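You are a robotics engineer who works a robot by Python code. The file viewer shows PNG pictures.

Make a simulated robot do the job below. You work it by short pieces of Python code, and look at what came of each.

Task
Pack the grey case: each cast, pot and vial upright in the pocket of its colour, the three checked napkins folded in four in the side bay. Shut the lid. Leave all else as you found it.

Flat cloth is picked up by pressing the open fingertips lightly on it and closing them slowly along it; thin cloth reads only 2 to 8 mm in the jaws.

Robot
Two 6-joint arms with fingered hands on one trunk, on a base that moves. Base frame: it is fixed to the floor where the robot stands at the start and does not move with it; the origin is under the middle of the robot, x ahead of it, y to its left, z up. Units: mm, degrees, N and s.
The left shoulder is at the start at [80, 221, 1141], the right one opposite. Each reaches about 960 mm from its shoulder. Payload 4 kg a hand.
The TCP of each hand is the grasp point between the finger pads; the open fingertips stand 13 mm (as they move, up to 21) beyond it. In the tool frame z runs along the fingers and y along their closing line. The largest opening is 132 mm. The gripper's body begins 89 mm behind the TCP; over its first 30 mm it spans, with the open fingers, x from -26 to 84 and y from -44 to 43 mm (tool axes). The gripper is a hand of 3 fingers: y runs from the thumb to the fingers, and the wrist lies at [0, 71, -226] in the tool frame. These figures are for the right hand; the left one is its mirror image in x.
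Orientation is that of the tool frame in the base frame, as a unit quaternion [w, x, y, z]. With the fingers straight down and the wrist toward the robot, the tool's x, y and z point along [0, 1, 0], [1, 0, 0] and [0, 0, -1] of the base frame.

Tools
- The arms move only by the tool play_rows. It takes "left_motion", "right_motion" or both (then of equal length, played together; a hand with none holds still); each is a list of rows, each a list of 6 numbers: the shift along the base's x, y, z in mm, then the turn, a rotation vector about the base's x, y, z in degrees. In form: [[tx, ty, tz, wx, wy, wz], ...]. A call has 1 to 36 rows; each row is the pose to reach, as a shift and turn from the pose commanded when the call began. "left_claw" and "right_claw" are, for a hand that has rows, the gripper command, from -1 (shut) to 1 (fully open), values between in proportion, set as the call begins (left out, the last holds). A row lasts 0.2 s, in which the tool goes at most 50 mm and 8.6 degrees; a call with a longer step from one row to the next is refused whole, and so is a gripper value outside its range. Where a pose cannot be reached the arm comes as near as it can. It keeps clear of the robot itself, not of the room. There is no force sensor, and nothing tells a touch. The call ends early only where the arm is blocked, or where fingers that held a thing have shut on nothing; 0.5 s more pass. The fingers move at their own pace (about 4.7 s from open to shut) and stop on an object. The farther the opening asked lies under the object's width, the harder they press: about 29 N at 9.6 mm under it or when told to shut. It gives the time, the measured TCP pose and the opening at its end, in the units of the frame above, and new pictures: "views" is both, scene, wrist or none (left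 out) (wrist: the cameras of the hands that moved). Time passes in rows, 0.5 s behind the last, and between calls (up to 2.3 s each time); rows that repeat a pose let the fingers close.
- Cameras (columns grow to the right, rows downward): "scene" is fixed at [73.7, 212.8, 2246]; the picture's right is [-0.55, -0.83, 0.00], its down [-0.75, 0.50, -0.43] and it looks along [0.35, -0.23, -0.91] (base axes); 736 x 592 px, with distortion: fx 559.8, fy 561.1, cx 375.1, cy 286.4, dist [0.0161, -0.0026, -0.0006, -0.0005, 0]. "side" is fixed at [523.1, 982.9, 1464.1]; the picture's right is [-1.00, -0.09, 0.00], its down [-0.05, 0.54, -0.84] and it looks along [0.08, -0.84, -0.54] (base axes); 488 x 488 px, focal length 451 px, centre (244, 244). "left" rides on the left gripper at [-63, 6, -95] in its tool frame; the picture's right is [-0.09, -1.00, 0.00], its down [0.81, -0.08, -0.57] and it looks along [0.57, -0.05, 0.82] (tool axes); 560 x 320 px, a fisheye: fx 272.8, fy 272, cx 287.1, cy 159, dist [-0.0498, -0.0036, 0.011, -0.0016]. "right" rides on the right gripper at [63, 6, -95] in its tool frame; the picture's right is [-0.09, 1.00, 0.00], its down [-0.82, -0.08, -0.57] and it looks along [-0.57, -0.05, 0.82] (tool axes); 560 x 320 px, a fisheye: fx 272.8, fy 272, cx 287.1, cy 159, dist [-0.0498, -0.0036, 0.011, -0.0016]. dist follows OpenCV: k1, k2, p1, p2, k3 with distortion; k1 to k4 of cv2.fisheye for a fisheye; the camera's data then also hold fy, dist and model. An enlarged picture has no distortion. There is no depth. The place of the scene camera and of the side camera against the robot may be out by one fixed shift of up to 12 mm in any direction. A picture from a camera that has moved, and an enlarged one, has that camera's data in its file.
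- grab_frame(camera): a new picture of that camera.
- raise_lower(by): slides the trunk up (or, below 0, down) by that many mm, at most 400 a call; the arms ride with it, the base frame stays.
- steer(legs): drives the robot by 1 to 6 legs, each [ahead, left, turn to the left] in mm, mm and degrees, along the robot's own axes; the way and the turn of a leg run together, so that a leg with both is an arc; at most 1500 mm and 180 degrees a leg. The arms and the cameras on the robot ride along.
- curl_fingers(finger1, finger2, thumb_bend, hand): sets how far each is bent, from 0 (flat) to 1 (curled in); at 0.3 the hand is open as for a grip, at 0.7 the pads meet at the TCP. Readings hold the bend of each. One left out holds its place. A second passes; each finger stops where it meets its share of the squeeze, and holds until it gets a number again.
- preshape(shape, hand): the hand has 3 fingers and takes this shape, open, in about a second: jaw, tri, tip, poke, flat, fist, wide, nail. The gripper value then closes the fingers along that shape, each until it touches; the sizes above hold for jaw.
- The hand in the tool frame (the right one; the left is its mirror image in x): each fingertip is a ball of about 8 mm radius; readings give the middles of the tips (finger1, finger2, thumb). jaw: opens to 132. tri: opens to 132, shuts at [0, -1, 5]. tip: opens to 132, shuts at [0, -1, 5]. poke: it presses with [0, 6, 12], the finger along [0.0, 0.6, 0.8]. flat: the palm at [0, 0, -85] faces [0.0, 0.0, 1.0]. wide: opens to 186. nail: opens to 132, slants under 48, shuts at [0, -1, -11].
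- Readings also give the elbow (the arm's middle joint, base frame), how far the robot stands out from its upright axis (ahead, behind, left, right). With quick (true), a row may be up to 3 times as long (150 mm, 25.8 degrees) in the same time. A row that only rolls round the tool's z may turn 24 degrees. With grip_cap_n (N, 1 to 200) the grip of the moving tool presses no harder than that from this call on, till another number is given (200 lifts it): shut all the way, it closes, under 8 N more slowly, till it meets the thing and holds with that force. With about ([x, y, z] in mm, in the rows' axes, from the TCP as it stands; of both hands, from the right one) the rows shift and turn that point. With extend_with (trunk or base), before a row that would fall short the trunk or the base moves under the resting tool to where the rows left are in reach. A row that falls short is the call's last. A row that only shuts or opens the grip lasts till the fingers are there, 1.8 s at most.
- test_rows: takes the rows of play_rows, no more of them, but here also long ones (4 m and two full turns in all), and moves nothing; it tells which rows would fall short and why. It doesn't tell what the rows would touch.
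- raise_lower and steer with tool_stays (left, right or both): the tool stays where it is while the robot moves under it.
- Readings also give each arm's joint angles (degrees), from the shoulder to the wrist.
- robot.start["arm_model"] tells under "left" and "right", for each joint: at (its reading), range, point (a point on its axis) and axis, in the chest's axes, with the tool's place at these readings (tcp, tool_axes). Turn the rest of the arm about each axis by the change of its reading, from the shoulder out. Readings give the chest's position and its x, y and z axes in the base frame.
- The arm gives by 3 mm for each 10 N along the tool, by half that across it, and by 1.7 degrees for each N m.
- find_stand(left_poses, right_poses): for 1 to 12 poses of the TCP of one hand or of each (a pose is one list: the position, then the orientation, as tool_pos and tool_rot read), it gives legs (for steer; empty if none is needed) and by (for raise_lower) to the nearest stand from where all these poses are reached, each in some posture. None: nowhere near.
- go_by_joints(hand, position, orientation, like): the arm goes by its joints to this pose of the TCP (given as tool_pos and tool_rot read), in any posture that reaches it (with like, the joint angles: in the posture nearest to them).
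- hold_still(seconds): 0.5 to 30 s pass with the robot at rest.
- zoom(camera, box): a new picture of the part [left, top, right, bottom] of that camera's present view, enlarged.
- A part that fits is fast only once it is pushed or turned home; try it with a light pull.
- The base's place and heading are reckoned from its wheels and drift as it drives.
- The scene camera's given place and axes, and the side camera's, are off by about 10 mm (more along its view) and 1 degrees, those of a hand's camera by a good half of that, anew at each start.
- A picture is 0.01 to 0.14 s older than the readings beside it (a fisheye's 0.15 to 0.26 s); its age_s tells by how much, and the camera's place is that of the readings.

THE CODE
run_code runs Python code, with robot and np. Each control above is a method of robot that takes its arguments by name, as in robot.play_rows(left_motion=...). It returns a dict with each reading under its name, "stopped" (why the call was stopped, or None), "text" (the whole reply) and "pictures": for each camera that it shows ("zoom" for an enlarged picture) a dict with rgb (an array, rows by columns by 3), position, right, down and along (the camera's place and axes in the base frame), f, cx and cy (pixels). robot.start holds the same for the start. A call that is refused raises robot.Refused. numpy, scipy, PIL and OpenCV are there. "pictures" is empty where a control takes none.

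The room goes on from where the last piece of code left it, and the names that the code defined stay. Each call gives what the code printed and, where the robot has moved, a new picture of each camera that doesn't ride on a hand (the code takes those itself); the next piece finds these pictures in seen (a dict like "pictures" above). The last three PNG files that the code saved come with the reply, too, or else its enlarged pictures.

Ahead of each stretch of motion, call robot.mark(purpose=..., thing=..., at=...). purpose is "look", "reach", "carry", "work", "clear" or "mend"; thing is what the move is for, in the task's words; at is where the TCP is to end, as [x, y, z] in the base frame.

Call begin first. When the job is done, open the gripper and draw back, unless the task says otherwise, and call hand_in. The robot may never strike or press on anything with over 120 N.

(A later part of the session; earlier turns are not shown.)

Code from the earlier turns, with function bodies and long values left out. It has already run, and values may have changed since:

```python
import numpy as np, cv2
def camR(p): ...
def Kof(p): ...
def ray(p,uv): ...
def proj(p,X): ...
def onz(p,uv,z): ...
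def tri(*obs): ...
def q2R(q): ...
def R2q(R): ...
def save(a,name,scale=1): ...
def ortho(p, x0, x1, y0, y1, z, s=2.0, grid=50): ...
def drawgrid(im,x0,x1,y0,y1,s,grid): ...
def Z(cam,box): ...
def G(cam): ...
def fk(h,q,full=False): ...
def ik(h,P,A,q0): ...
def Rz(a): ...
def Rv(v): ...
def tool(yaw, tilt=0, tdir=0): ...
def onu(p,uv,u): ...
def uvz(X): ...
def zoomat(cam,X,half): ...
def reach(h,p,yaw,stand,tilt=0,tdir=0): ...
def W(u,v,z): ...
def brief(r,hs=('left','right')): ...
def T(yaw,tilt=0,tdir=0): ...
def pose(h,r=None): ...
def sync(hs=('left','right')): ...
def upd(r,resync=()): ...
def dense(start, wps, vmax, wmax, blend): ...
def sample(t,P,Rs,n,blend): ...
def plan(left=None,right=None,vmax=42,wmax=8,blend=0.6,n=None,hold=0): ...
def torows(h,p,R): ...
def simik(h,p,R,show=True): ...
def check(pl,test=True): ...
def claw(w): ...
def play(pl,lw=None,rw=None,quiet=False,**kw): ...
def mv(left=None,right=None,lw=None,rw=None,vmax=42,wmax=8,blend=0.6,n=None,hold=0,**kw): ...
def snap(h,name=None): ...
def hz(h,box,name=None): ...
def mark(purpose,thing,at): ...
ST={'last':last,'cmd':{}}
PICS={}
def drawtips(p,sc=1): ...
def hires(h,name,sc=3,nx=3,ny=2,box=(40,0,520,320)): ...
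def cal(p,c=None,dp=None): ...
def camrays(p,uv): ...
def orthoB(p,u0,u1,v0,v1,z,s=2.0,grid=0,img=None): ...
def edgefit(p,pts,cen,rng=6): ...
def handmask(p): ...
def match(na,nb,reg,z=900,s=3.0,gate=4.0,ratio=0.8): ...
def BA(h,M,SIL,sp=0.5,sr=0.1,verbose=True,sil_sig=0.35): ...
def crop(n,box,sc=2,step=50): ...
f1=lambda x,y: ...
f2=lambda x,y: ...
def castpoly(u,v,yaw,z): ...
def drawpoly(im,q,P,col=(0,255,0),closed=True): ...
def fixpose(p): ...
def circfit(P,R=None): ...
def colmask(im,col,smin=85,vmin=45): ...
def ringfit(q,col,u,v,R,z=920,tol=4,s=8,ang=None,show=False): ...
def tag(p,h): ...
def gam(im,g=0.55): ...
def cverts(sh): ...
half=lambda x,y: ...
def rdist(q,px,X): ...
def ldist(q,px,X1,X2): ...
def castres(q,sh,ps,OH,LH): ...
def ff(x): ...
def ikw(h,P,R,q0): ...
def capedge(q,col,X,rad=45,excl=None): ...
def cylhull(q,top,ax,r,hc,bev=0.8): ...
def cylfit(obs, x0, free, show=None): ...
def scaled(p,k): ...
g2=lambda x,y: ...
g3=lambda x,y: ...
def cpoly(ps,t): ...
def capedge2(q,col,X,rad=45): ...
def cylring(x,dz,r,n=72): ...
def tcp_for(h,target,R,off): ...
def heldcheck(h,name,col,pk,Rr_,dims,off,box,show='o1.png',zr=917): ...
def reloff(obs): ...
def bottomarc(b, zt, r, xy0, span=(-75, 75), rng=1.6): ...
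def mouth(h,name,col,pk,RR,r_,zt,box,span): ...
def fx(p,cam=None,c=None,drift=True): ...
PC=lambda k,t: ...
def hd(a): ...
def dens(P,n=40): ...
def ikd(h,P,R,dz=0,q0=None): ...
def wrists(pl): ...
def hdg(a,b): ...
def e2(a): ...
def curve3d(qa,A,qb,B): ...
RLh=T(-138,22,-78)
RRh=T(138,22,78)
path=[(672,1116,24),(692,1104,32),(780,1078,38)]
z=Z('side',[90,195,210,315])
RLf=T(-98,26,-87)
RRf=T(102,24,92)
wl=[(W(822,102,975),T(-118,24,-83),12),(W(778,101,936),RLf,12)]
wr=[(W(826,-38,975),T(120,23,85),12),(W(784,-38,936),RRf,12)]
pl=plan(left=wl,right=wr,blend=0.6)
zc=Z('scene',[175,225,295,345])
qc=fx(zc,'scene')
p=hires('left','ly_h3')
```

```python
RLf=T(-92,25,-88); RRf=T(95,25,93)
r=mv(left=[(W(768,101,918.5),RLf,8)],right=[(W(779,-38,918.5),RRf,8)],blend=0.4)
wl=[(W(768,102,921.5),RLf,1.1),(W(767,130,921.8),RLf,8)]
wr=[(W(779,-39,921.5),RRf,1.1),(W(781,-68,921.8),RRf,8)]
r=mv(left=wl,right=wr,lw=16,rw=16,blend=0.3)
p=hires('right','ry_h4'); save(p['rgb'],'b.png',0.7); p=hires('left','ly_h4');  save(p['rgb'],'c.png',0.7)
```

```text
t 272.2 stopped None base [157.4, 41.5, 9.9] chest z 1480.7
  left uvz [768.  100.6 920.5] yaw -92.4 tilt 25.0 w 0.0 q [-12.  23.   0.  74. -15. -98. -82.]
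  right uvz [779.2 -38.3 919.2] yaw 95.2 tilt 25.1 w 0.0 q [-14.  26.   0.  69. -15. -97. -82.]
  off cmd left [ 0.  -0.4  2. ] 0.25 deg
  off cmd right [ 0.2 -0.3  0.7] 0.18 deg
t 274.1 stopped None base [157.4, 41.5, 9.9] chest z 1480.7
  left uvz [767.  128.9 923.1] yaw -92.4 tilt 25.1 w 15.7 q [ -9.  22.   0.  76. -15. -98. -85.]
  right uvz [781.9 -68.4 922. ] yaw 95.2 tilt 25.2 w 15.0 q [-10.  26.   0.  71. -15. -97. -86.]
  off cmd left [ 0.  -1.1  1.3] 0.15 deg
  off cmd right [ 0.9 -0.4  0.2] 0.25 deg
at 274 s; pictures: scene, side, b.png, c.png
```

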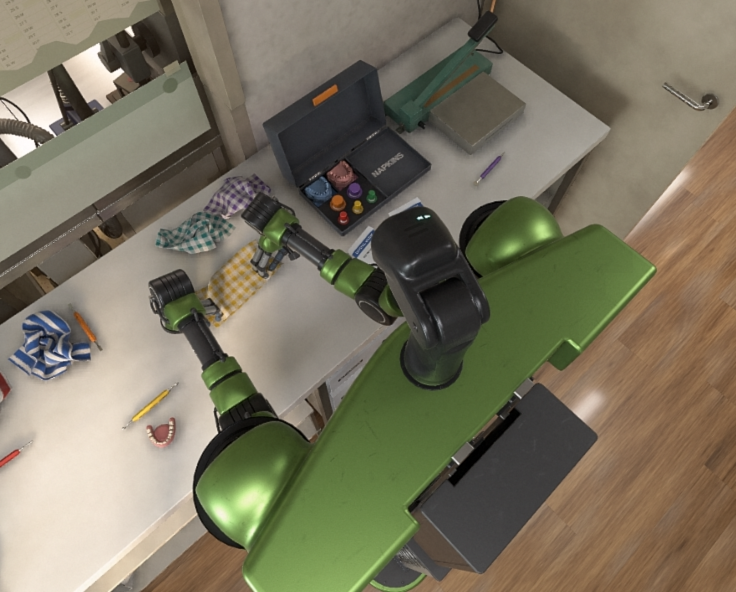

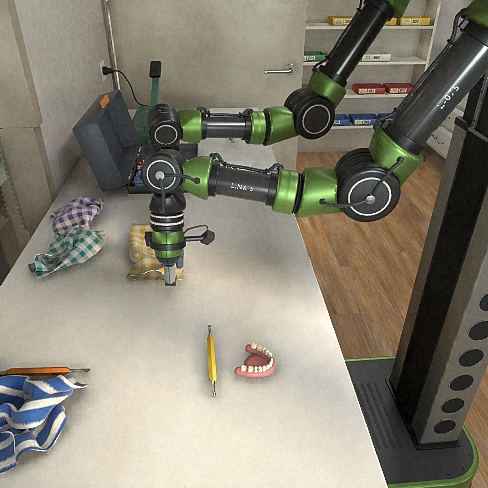

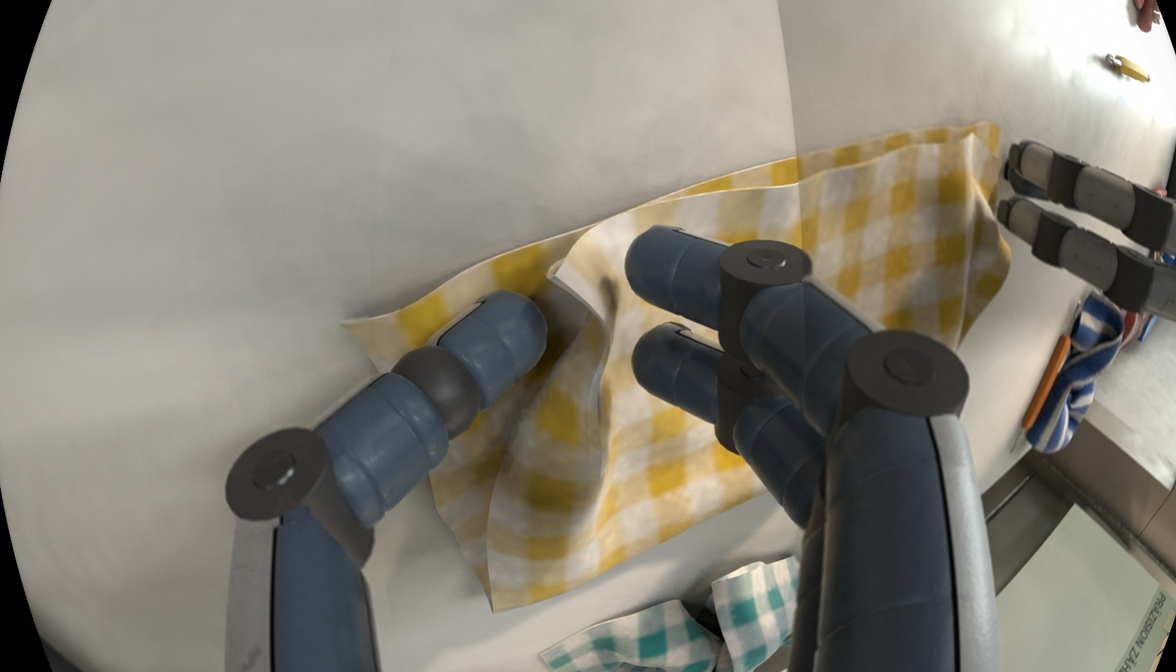

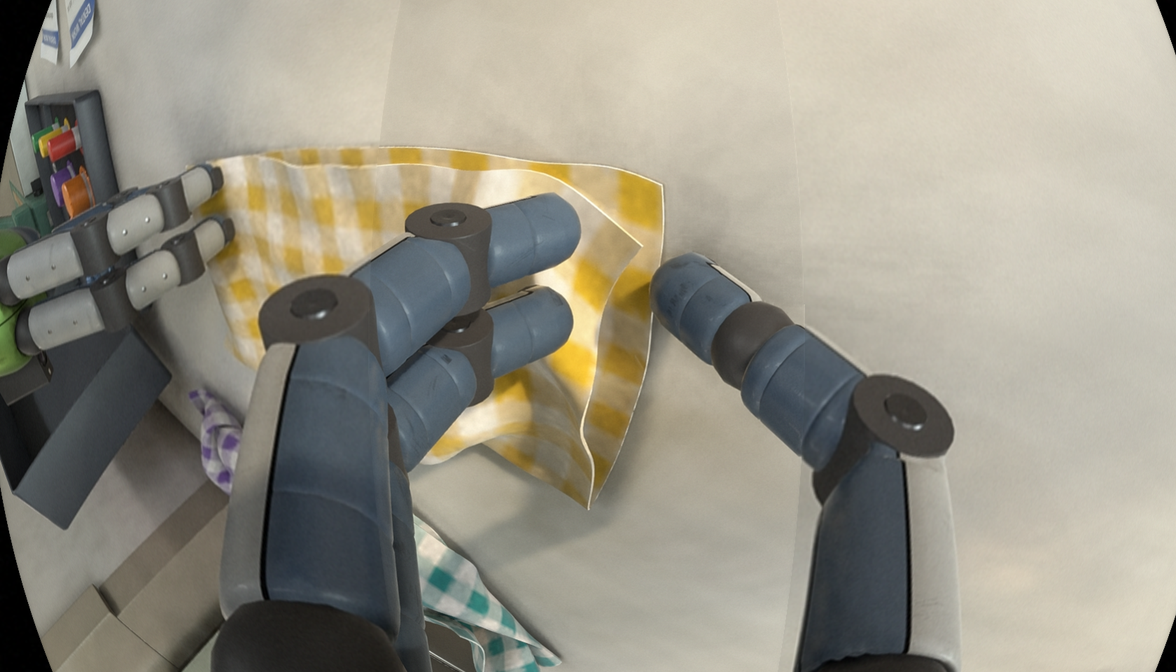

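```python
wl=[(W(767,135,960),RLf,16),(W(790,240,1010),T(-125,15,-85),40)]
wr=[(W(781,-72,950),RRf,14),(W(781,-80,965),T(95,12,93),14)]
mark('clear','yellow checked napkin',wl[-1][0])
r=mv(left=wl,right=wr,blend=0.6,lw=36)
zc=Z('scene',[180,225,300,345]); qc=fx(zc,'scene')
save(orthoB(qc,700,920,-150,170,905,3.5,grid=20),'a.png',1)
p=hires('right','ry_h5'); save(p['rgb'],'b.png',0.8)
z=Z('side',[110,205,210,305]); save(z['rgb'],'c.png',1.7)
```

```text
t 276.3 stopped None base [157.4, 41.5, 9.9] chest z 1480.7
  left uvz [ 790.5  240.  1011.3] yaw -126.1 tilt 15.1 w 35.4 q [  -0.   21.    0.   93.  -18.  -89. -126.]
  right uvz [781.7 -79.9 964.9] yaw 95.2 tilt 12.3 w 14.7 q [ -15.   27.    0.   76.  -28. -105.  -87.]
  off cmd left [ 0.5 -0.   1.3] 0.42 deg
  off cmd right [ 0.7  0.1 -0.1] 0.39 deg
at 276 s; pictures: scene, side, a.png, b.png, c.png
```

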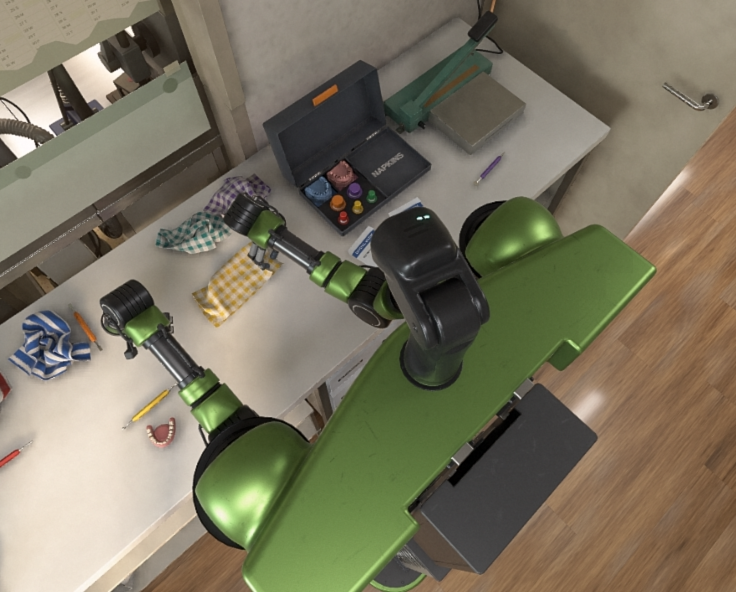

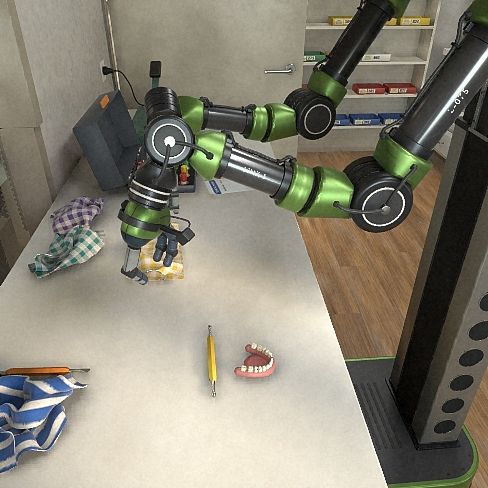

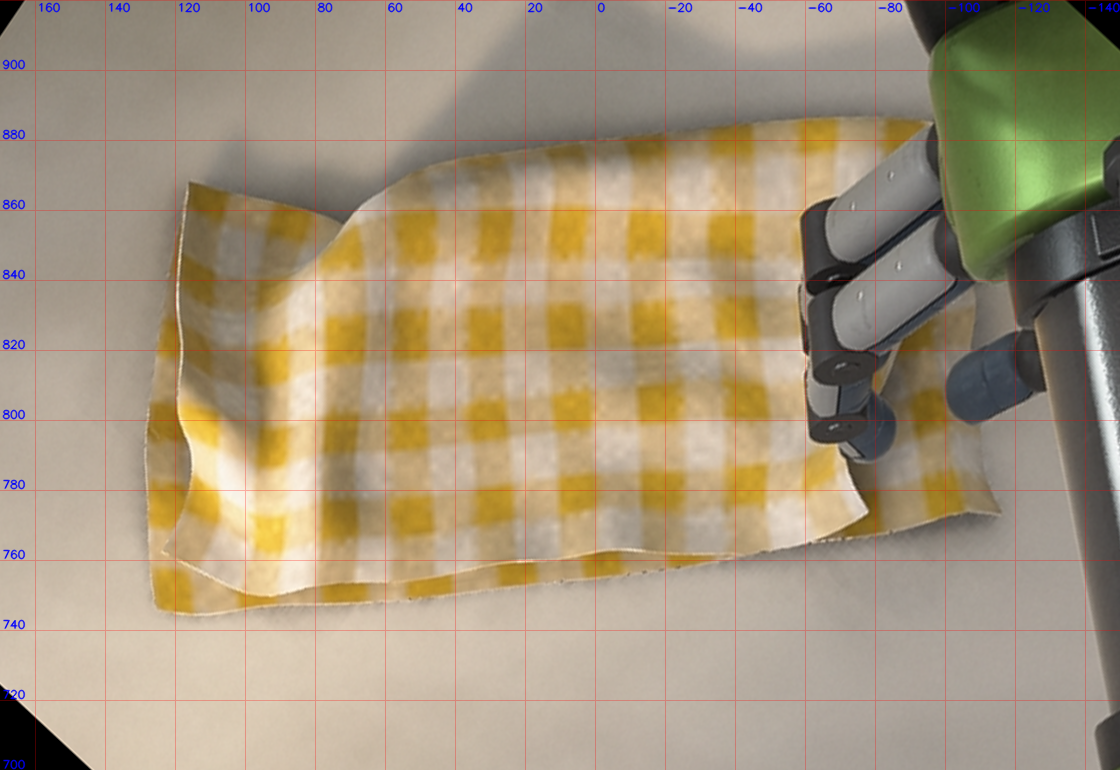

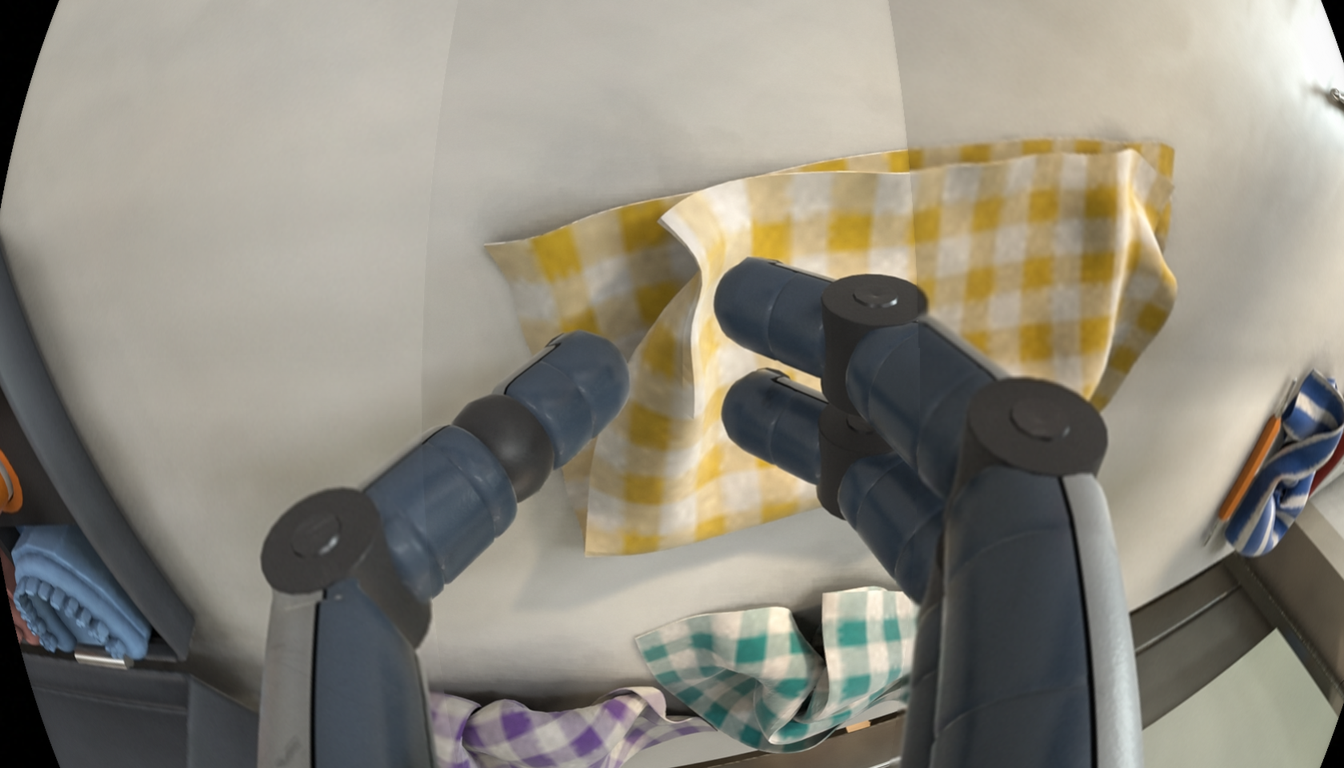

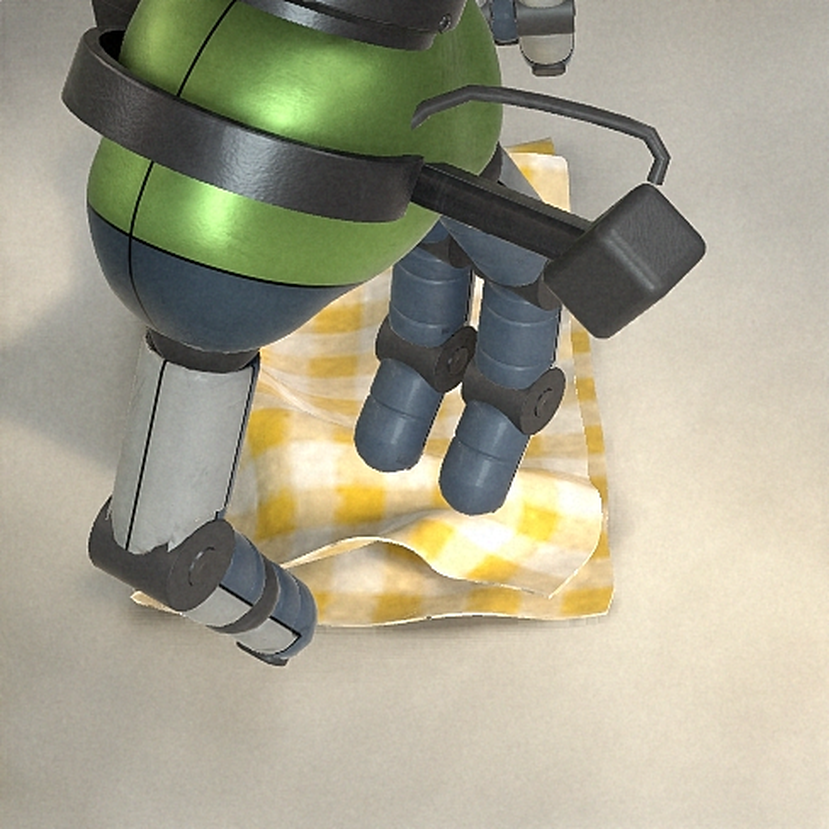

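```python
z6=hz('right',[235,60,345,190],'ry_h5z'); save(gam(z6['rgb'],0.75),'a.png',1.7)
q=cal(z6); qc=fx(zc,'scene')
zc2=Z('scene',[245,245,290,290]); save(zc2['rgb'],'b.png',1.1)
```

```text
at 276 s; pictures: a.png, b.png
```

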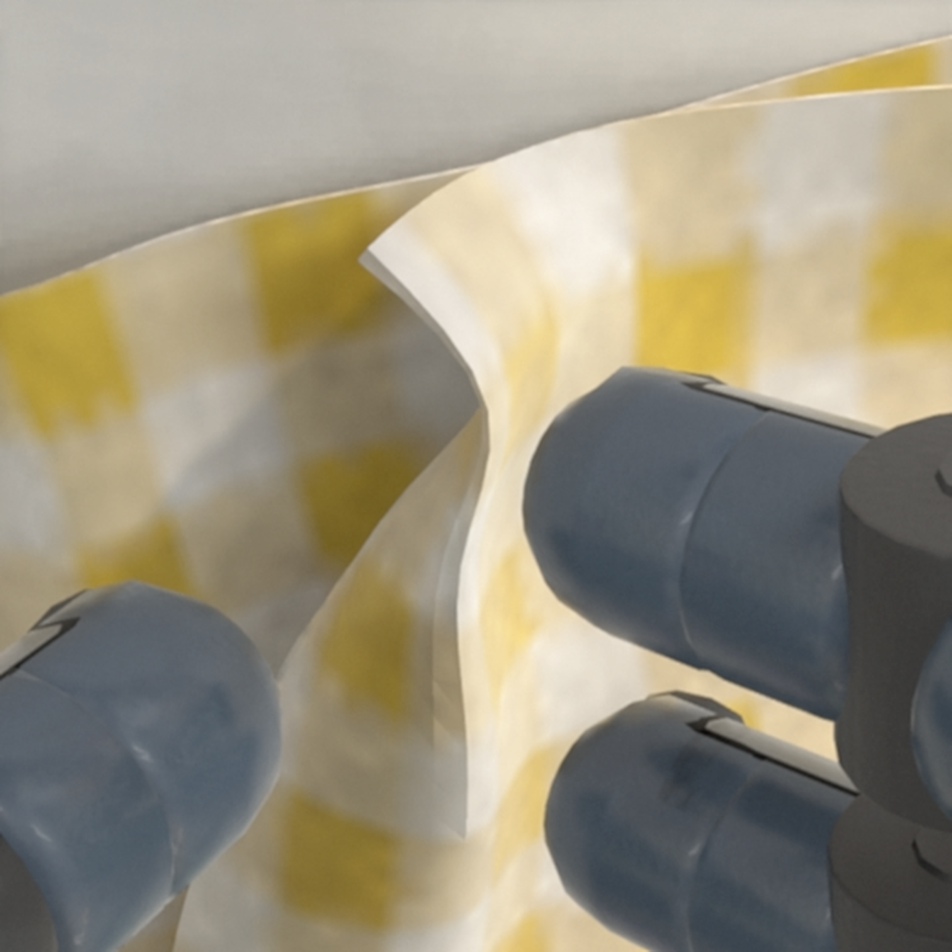

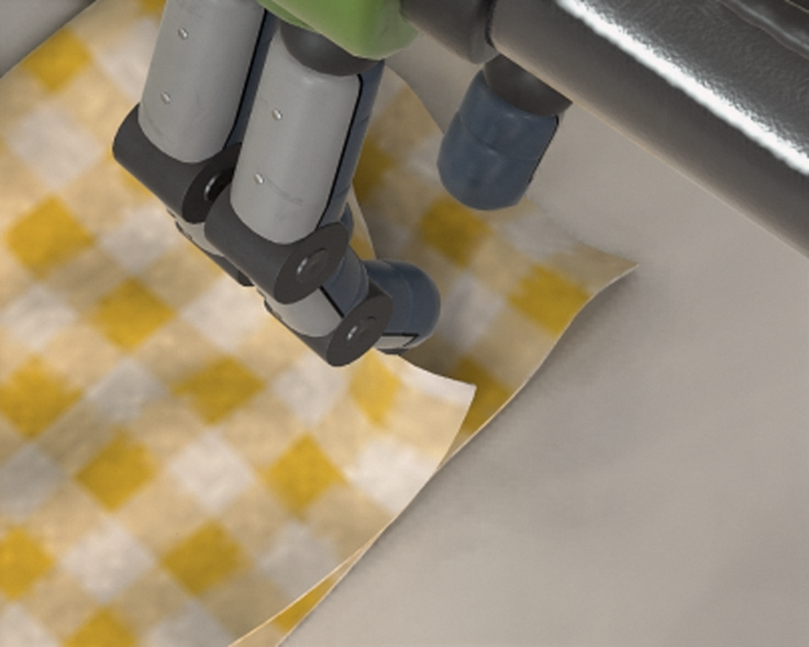

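```python
for pt,zz in [((480,410),904),((400,500),904),((330,595),904),((280,680),904),((190,885),905)]: print('side edge',uvz(onz(q,np.array(pt)/1.7,zz)))
X,e=tri((q,np.array((363,258))/1.7),(fx(zc2,'scene'),np.array((475,386))/1.1)); print('apex near end',uvz(X),e)
for pt in [(485,420),(460,600),(465,830)]: print('apex',uvz(onz(q,np.array(pt)/1.7,X[2])))
q5=cal(PICS['ry_h5']); print('Y2',uvz(onz(q5,np.array((485,244))/0.8,903)),'fold end',uvz(onz(q5,np.array((586,553))/0.8,906)))
```

```text
side edge [789.2 -60.9 904. ]
side edge [797.3 -68.5 904. ]
side edge [806.3 -75.5 904. ]
side edge [815.  -80.9 904. ]
side edge [837.4 -91.8 905. ]
apex near end [766.2 -74.3 922.3] [1.0586980750367874, 1.0586980750370658]
apex [781.5 -64.7 922.3]
apex [797.7 -67.  922.3]
apex [822.1 -66.9 922.3]
Y2 [ 774.8 -114.6  903. ] fold end [ 887.3 -101.9  906. ]
at 276 s; pictures: none, as the robot has not moved
```

```python
RA=T(96,4.5,-84)
def alongp(p0,d): return W(*(np.array(p0[:2])+d*e2(96)),p0[2])
F=np.array([774,-6.])   # where the two fingers stand
def tcpF(S,z): return W(*(F-S/2*e2(96)),z)
wr=[(tcpF(86,950),RA,12),(tcpF(86,930),RA,8),(tcpF(86,918),RA,6)]
pl=plan(right=wr,blend=0.4,n=10); check(pl)
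mark('mend','yellow checked napkin, creased corner',tcpF(100,915))
r=play(pl,rw=69)
P,R=pose('right'); print([np.round(uvz(P+R@np.array(t)),1).tolist() for t in r['right_fingertips']])
p=hires('right','ry_h6'); save(p['rgb'],'b.png',0.8)
```

```text
right rows 10 maxerr 0 at 2 min [ -24.   28.    0.   56.  -44. -106.  -85.] max [ -17.   32.    0.   73.  -33. -102.  -75.] end [ -24.   32.    0.   56.  -43. -102.  -75.]
every row is in reach
right fingertips at the last pose, as now bent (base frame): [[761.0, 90.0, 911.0], [784.0, 96.0, 912.0], [781.0, 62.0, 915.0]]
t 278.8 stopped None base [157.4, 41.5, 9.9] chest z 1480.7
  right uvz [779.1 -47.9 918.5] yaw 95.7 tilt 4.2 w 68.8 q [ -24.   32.    0.   57.  -43. -102.  -75.]
  off cmd right [0.6 0.9 0.5] 0.49 deg
[[763.4, -7.6, 909.5], [787.0, -5.1, 910.4], [783.1, -92.1, 917.7]]
at 279 s; pictures: scene, side, b.png
```

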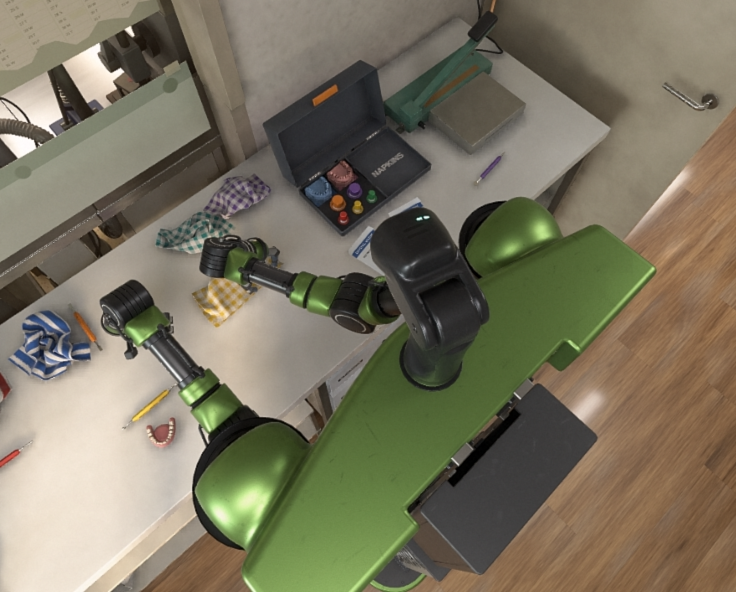

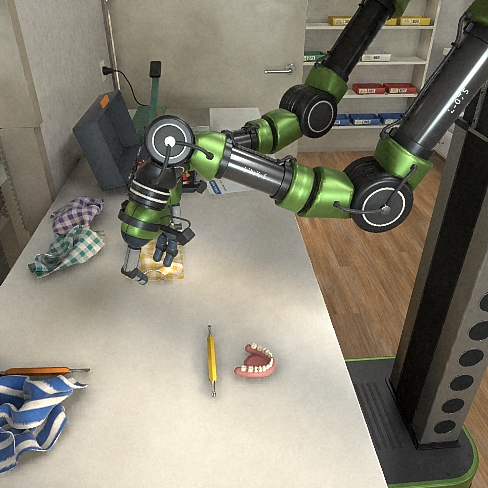

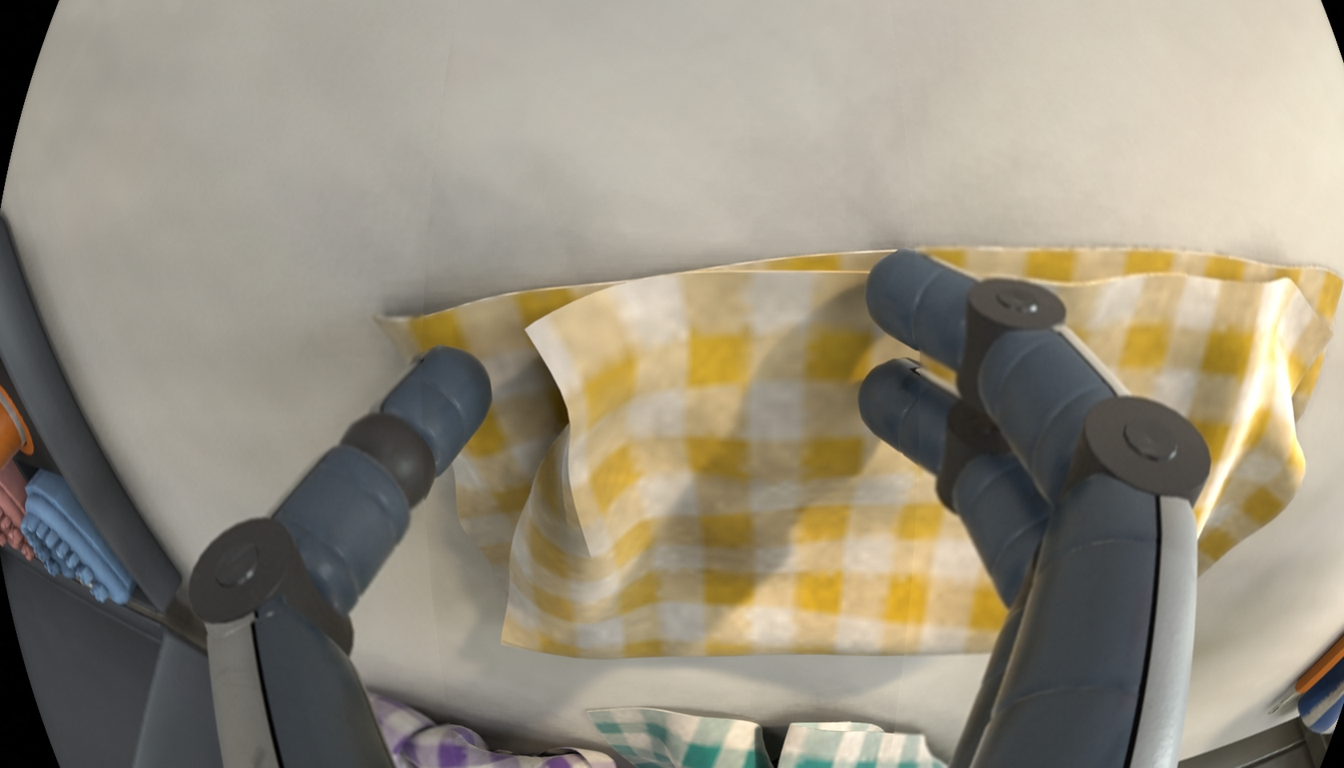

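```python
RB=T(96,9,-84)
r=mv(right=[(tcpF(42,917.5),RB)],rw=25,n=8,blend=0)
P,R=pose('right'); print([np.round(uvz(P+R@np.array(t)),1).tolist() for t in r['right_fingertips']])
p=hires('right','ry_h7'); save(p['rgb'],'b.png',0.8)
```

```text
STOPPED stopped in row 7 (right hand): the held thing left the tool; the commanded pose is now the measured one
time_s: 280.4
left_tool_pos: [740.8, 365.5, 1011.1]
left_tool_rot: [0.116, 0.967, -0.22, 0.063]
left_gripper_width: 35.4
left_shape: jaw
left_bend: [0.59, 0.59, 0.59]
left_fingertips: [[-11.9, 26.1, 5.9], [11.8, 26.1, 4.6], [0.4, -26.4, 3.8]]
left_joint angles: [-0.3, 20.6, 0.0, 92.9, -18.1, -88.9, -125.4]
left_elbow: [366.0, 303.0, 1143.0]
right_tool_pos: [772.1, 95.9, 917.5]
right_tool_rot: [0.011, -0.131, 0.989, -0.067]
right_gripper_width: 24.3
right_shape: jaw
right_bend: [0.63, 0.63, 0.62]
right_fingertips: [[11.8, 19.2, 4.7], [-11.7, 19.8, 5.0], [0.2, -20.5, 4.2]]
right_joint angles: [-27.2, 34.5, 0.0, 51.8, -45.0, -103.2, -71.9]
right_elbow: [471.9, -13.0, 1193.0]
right joints allow a turn about the tool's z of: [250.0, -90.0]
trunk travel left (down, up): [-733.0, 107.0]
robot x, y, heading: [157.4, 41.5, 9.9]
stands out: [680.0, 290.0, 300.0, 320.0]
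chest position: [164.5, 45.7, 1480.7]
chest axes: [[0.985, 0.1723, -0.003], [-0.1723, 0.985, -0.0007], [0.0029, 0.0012, 1.0]]
stopped in row 7 (right hand): the held thing left the tool; the commanded pose is now the measured one
[[763.9, -13.7, 910.2], [787.2, -10.8, 909.9], [779.3, -51.6, 916.1]]
at 281 s; pictures: scene, side, b.png
```

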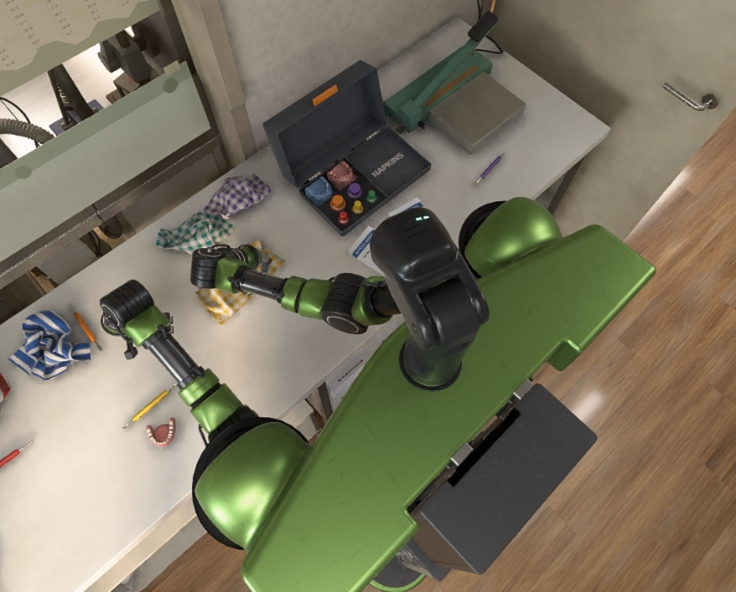

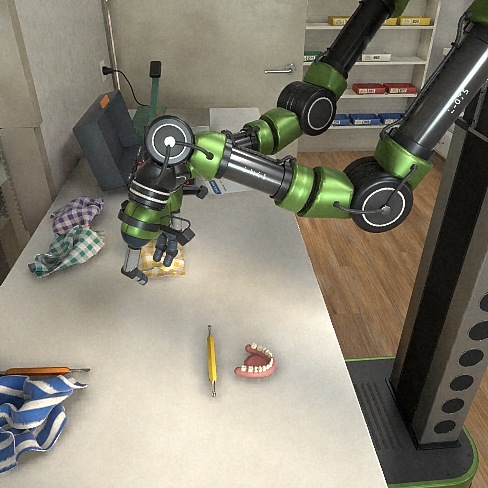

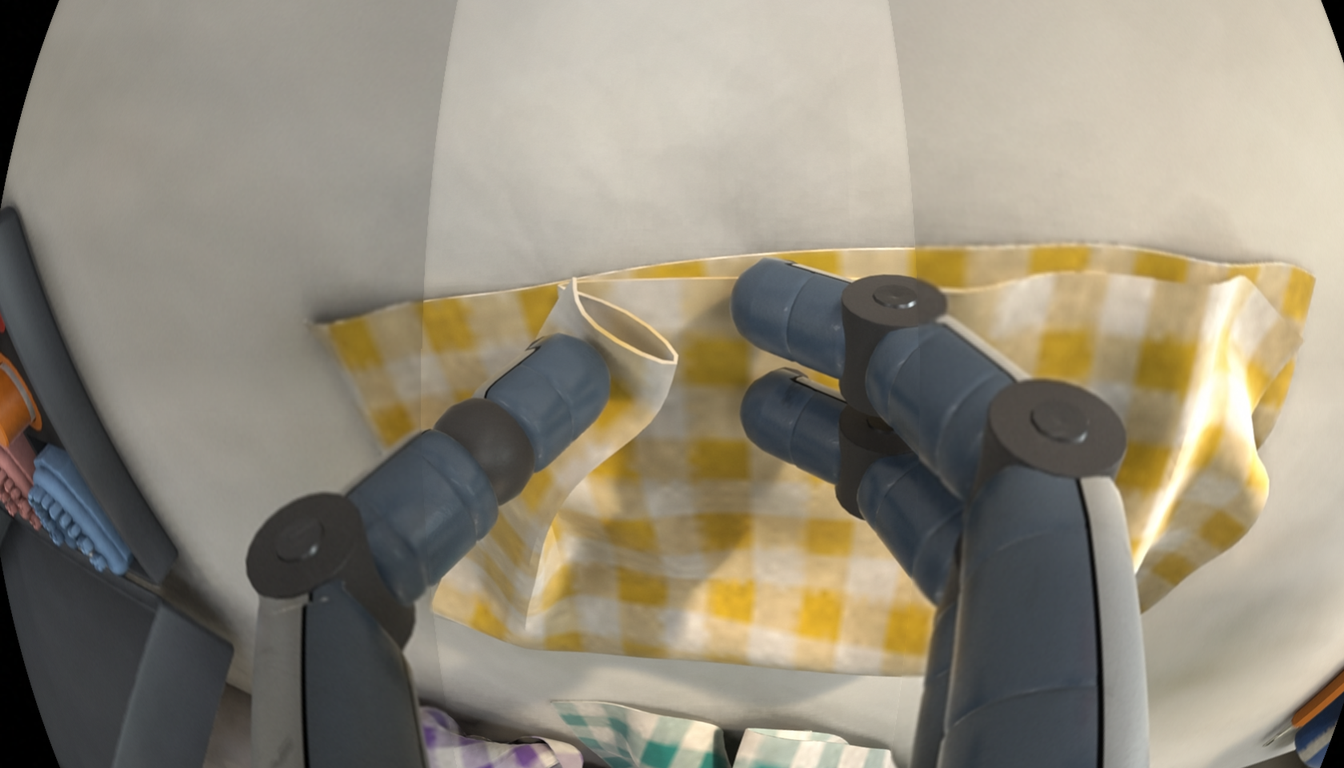

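```python
F=np.array([775.5,-10.])
RC_=T(96,1.5,96)
r=mv(right=[(tcpF(38,914.5),RC_)],rw=21,n=3,blend=0)
P,R=pose('right'); print([np.round(uvz(P+R@np.array(t)),1).tolist() for t in r['right_fingertips']])
r=mv(right=[(tcpF(96,914),T(96,0.8,96))],rw=79,n=10,blend=0)
P,R=pose('right'); print([np.round(uvz(P+R@np.array(t)),1).tolist() for t in r['right_fingertips']])
p=hires('right','ry_h8'); save(p['rgb'],'b.png',0.8)
```

```text
t 281.8 stopped None base [157.4, 41.5, 9.9] chest z 1480.7
  right uvz [777.2 -28.2 916.7] yaw 96.4 tilt 1.4 w 19.8 q [ -24.   32.    0.   58.  -37. -101.  -76.]
  off cmd right [-0.2  0.6  2.2] 0.43 deg
[[763.3, -11.8, 911.4], [787.3, -8.7, 910.6], [779.0, -45.5, 912.0]]
t 284.4 stopped None base [157.4, 41.5, 9.9] chest z 1480.7
  right uvz [780.3 -58.  915.4] yaw 96.3 tilt 0.6 w 40.5 q [ -22.   30.    0.   61.  -38. -100.  -78.]
  off cmd right [-0.2 -0.3  1.4] 0.42 deg
[[765.9, -35.3, 910.6], [789.2, -30.8, 910.7], [783.9, -89.8, 911.1]]
at 284 s; pictures: scene, side, b.png
```

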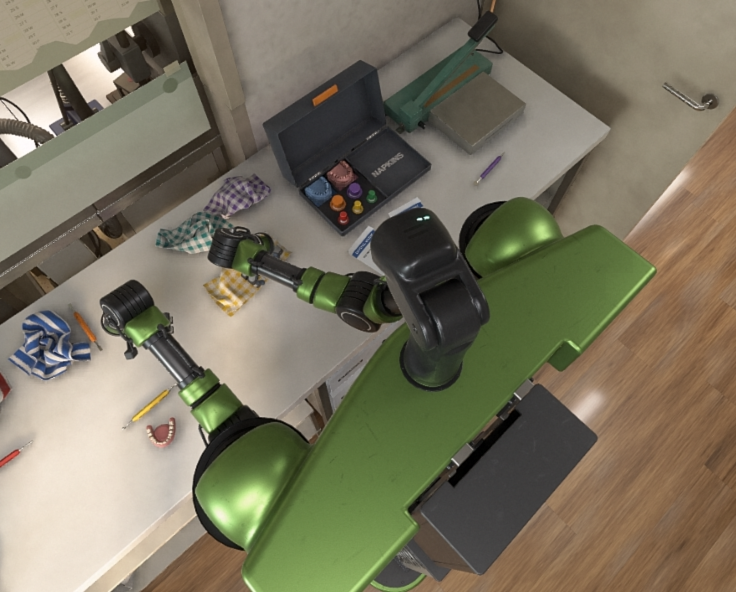

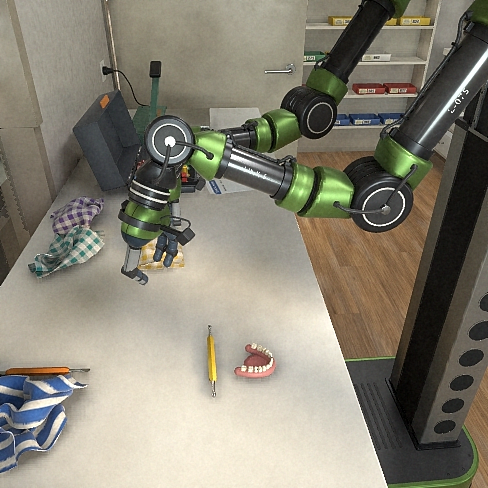

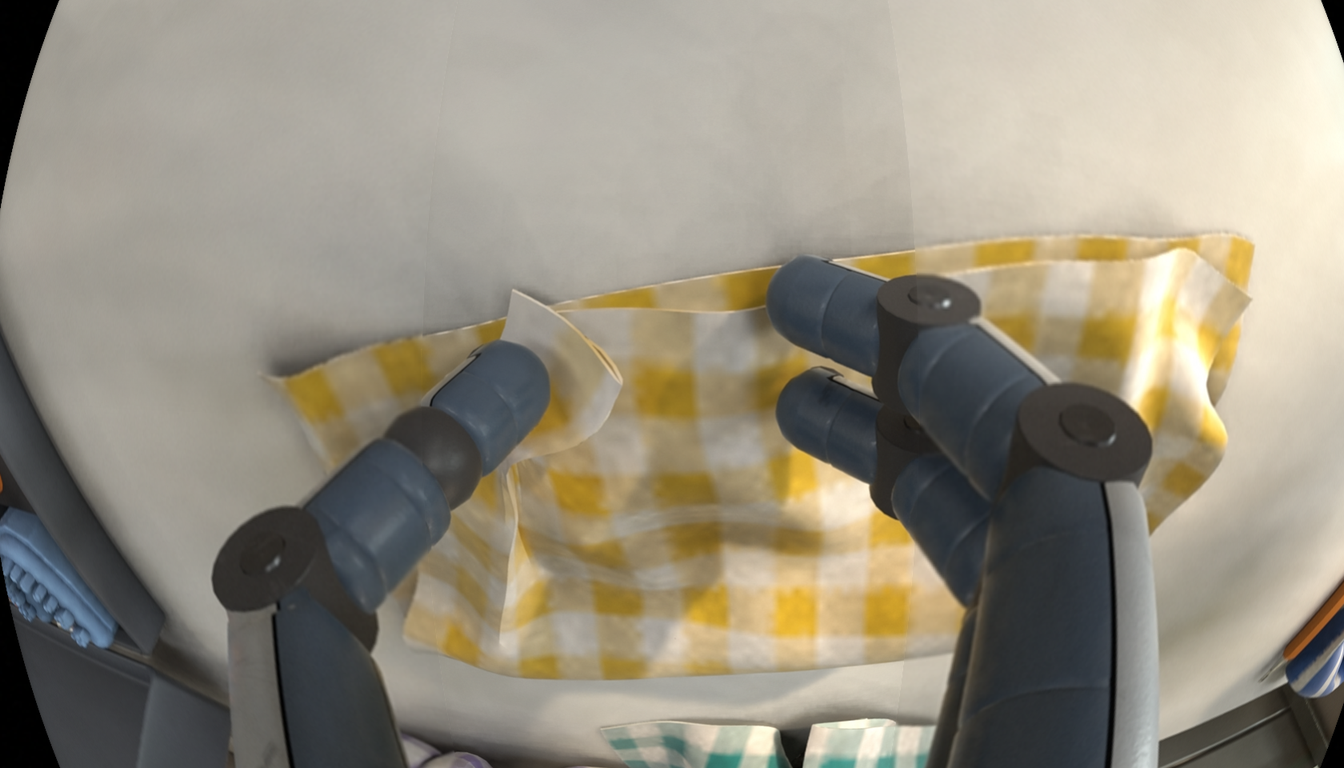

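```python
P,R=pose('right'); toff=np.array(ST['last']['right_fingertips'][2]); th=P+R@toff
RT=T(96,14,96); th0=th+[0,0,-0.9]
RLq=T(-168,6,-85)
wl=[(W(792,110,975),T(-155,8,-85),36),(W(792,68,935),RLq,20),(W(792,68,912.5),RLq,8)]
wr=[(th0-RT@toff,RT)]
pl=plan(left=wl,right=wr,blend=0.5); check(pl); print(wrists(pl))
r=play(pl,rw=41,lw=36)
p=hires('left','ly_h9'); save(p['rgb'],'a.png',0.6)
th1=th0+W(*(-46*e2(96)),0)
r=mv(right=[(th1-RT@toff,RT,8)],blend=0.3)
P,R=pose('right'); print([np.round(uvz(P+R@np.array(t)),1).tolist() for t in r['right_fingertips']])
p=hires('right','ry_h9'); save(p['rgb'],'b.png',0.8)
```

```text
left rows 10 maxerr 0 at 5 min [ -19.   19.    0.   77.  -19.  -85. -144.] max [  -4.   20.    0.   92.  -17.  -60. -128.] end [ -19.   19.    0.   77.  -17.  -60. -143.]
right rows 10 maxerr 0 at 0 min [ -21.   28.    0.   61.  -37. -100.  -83.] max [-16.  30.   0.  67. -26. -99. -78.] end [-16.  28.   0.  67. -26. -99. -83.]
every row is in reach
left fingertips at the last pose, as now bent (base frame): [[742.0, 197.0, 908.0], [751.0, 175.0, 910.0], [796.0, 206.0, 909.0]]
right fingertips at the last pose, as now bent (base frame): [[761.0, 89.0, 923.0], [784.0, 96.0, 924.0], [788.0, 38.0, 911.0]]
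[226. 197. 170. 147. 135. 127. 123. 125. 131. 137.]
t 287.0 stopped None base [157.4, 41.5, 9.9] chest z 1480.8
  left uvz [792.2  67.3 916.1] yaw -167.9 tilt 6.5 w 35.8 q [ -19.   19.    0.   78.  -17.  -60. -143.]
  right uvz [780.1 -60.9 922.6] yaw 96.3 tilt 13.7 w 40.8 q [-16.  27.   0.  68. -26. -99. -83.]
  off cmd left [ 0.2 -0.7  3.6] 0.67 deg
  off cmd right [-0.6 -1.   0.8] 0.45 deg
t 288.8 stopped None base [157.4, 41.5, 9.9] chest z 1480.7
  right uvz [ 785.  -106.9  922.5] yaw 96.2 tilt 14.2 w 39.0 q [-11.  26.   0.  70. -26. -98. -88.]
  off cmd right [-0.6 -1.3  0.7] 0.24 deg
[[770.4, -80.1, 924.1], [793.9, -77.8, 924.3], [788.1, -133.8, 911.4]]
at 289 s; pictures: scene, side, a.png, b.png
```

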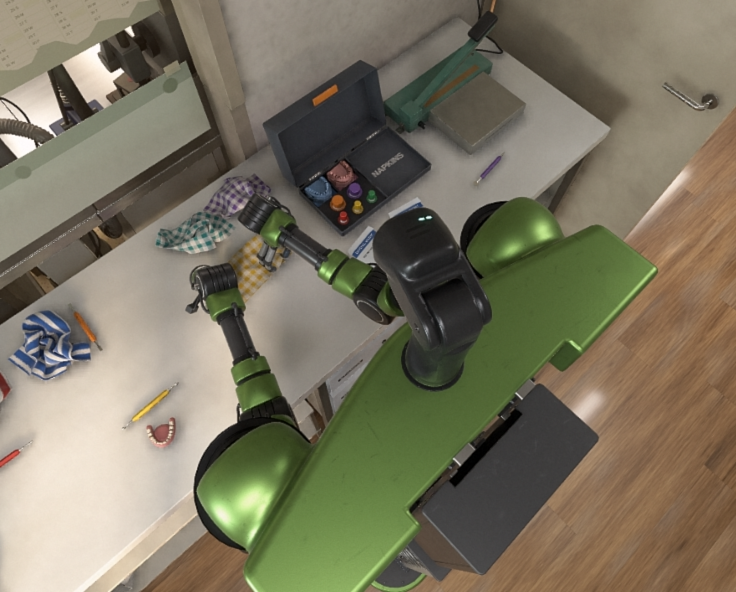

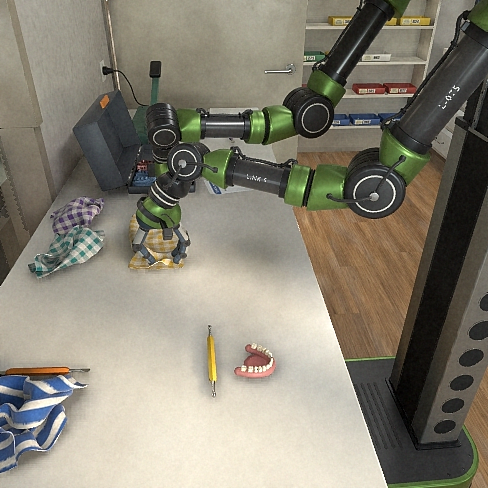

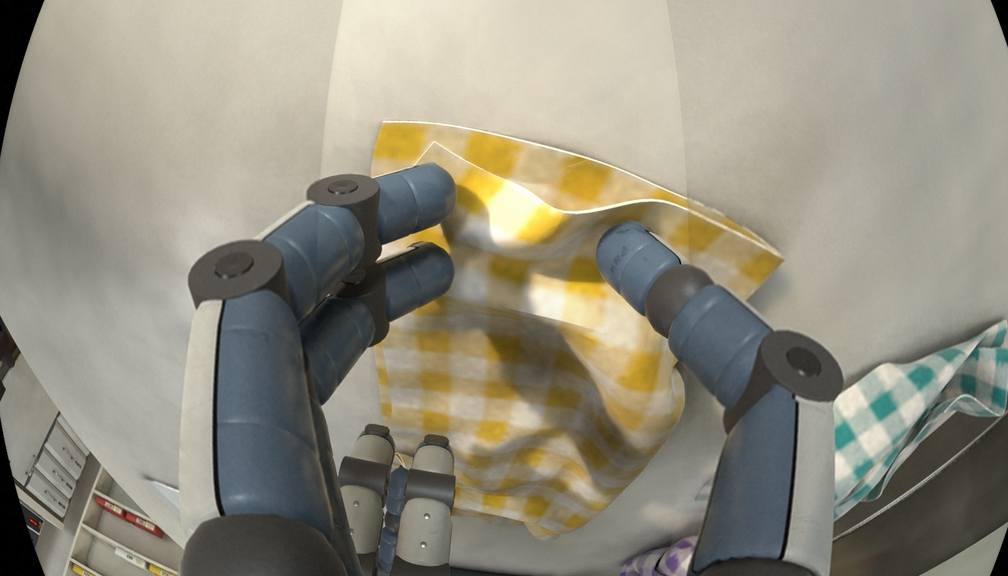

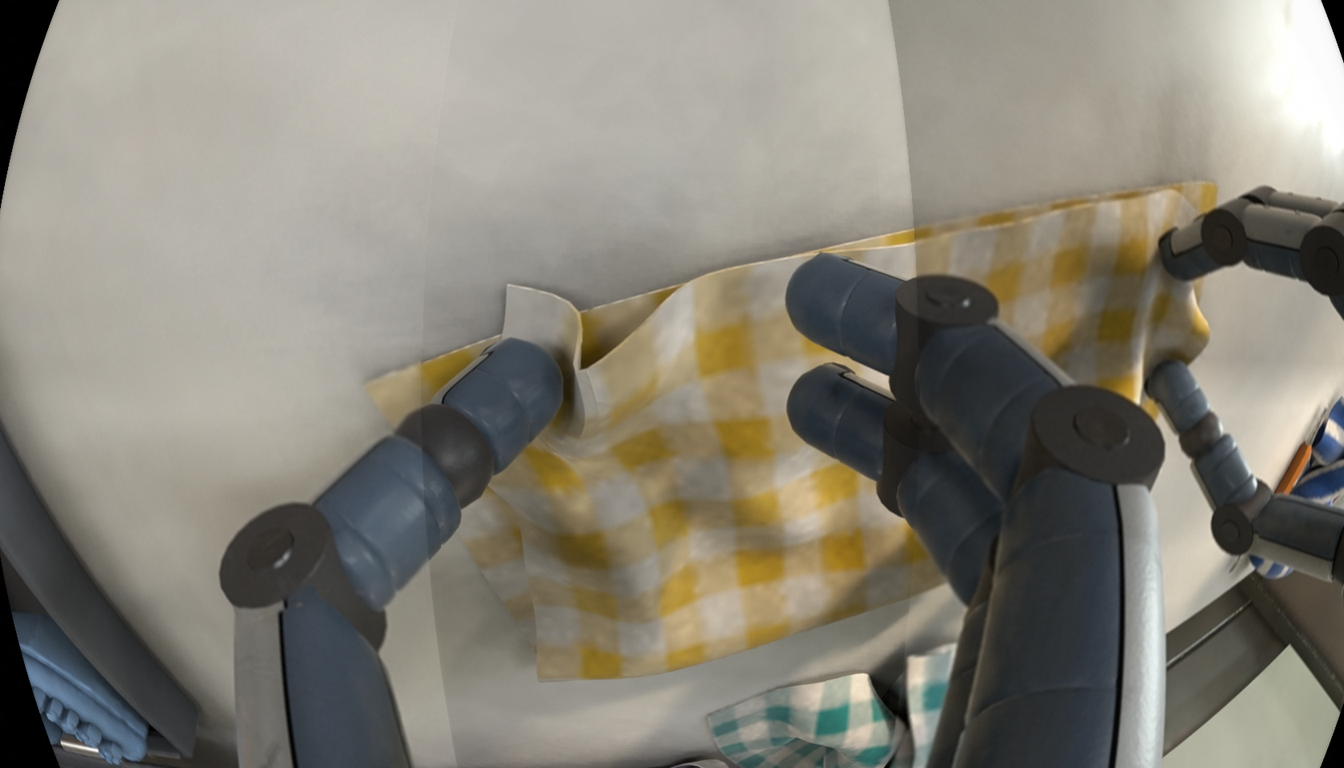

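```python
th2=th1+W(*(-25*e2(96)),0)
r=mv(right=[(th2-RT@toff,RT,8)],blend=0.3)
p=hires('right','ry_h10'); save(p['rgb'],'a.png',0.7)
RC=T(98,2,98)
wl=[(W(792,70,950),RLq,16),(W(850,260,1010),T(-160,4,-96),42)]
wr=[(th2-RT@toff+[0,0,35],RT,12),(W(815,-30,972),RC,18)]
pl=plan(left=wl,right=wr,blend=0.6); print(wrists(pl)); check(pl)
mark('reach','yellow checked napkin, middle of the strip',W(815,-30,914))
r=play(pl,lw=36)
p=hires('right','ry_i1',box=(0,0,560,320)); save(p['rgb'],'b.png',0.7)
q=cal(p); save(orthoB(q,720,920,-190,130,903,3.5,grid=20),'c.png',1)
```

```text
t 290.1 stopped None base [157.4, 41.5, 9.9] chest z 1480.7
  right uvz [ 787.6 -131.8  922.7] yaw 96.3 tilt 14.0 w 40.0 q [ -8.  26.   0.  70. -26. -97. -90.]
  off cmd right [-0.5 -1.3  0.9] 0.30 deg
[206. 206. 208. 210. 211. 213. 216. 219. 223.]
left rows 9 maxerr 0 at 0 min [ -19.   19.    0.   79.  -17.  -71. -160.] max [   1.   27.    0.   84.   -9.  -62. -144.] end [   1.   27.    0.   81.   -9.  -71. -160.]
right rows 9 maxerr 0 at 2 min [ -22.   26.    0.   57.  -38. -103.  -92.] max [ -9.  38.   0.  74. -26. -98. -81.] end [ -22.   38.    0.   57.  -38. -103.  -81.]
every row is in reach
left fingertips at the last pose, as now bent (base frame): [[768.0, 392.0, 1006.0], [780.0, 372.0, 1008.0], [820.0, 408.0, 1006.0]]
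right fingertips at the last pose, as now bent (base frame): [[789.0, 126.0, 968.0], [812.0, 133.0, 968.0], [818.0, 74.0, 967.0]]
t 292.6 stopped None base [157.4, 41.5, 9.9] chest z 1480.7
  left uvz [ 849.6  260.7 1011.2] yaw -160.2 tilt 4.2 w 35.4 q [   1.   26.    0.   83.   -9.  -72. -160.]
  right uvz [815.1 -30.1 972. ] yaw 98.0 tilt 2.0 w 41.4 q [ -22.   38.    0.   58.  -38. -103.  -82.]
  off cmd left [-0.4  0.7  1.2] 0.45 deg
  off cmd right [ 0.1 -0.1  0. ] 0.06 deg
at 293 s; pictures: scene, side, a.png, b.png, c.png
```

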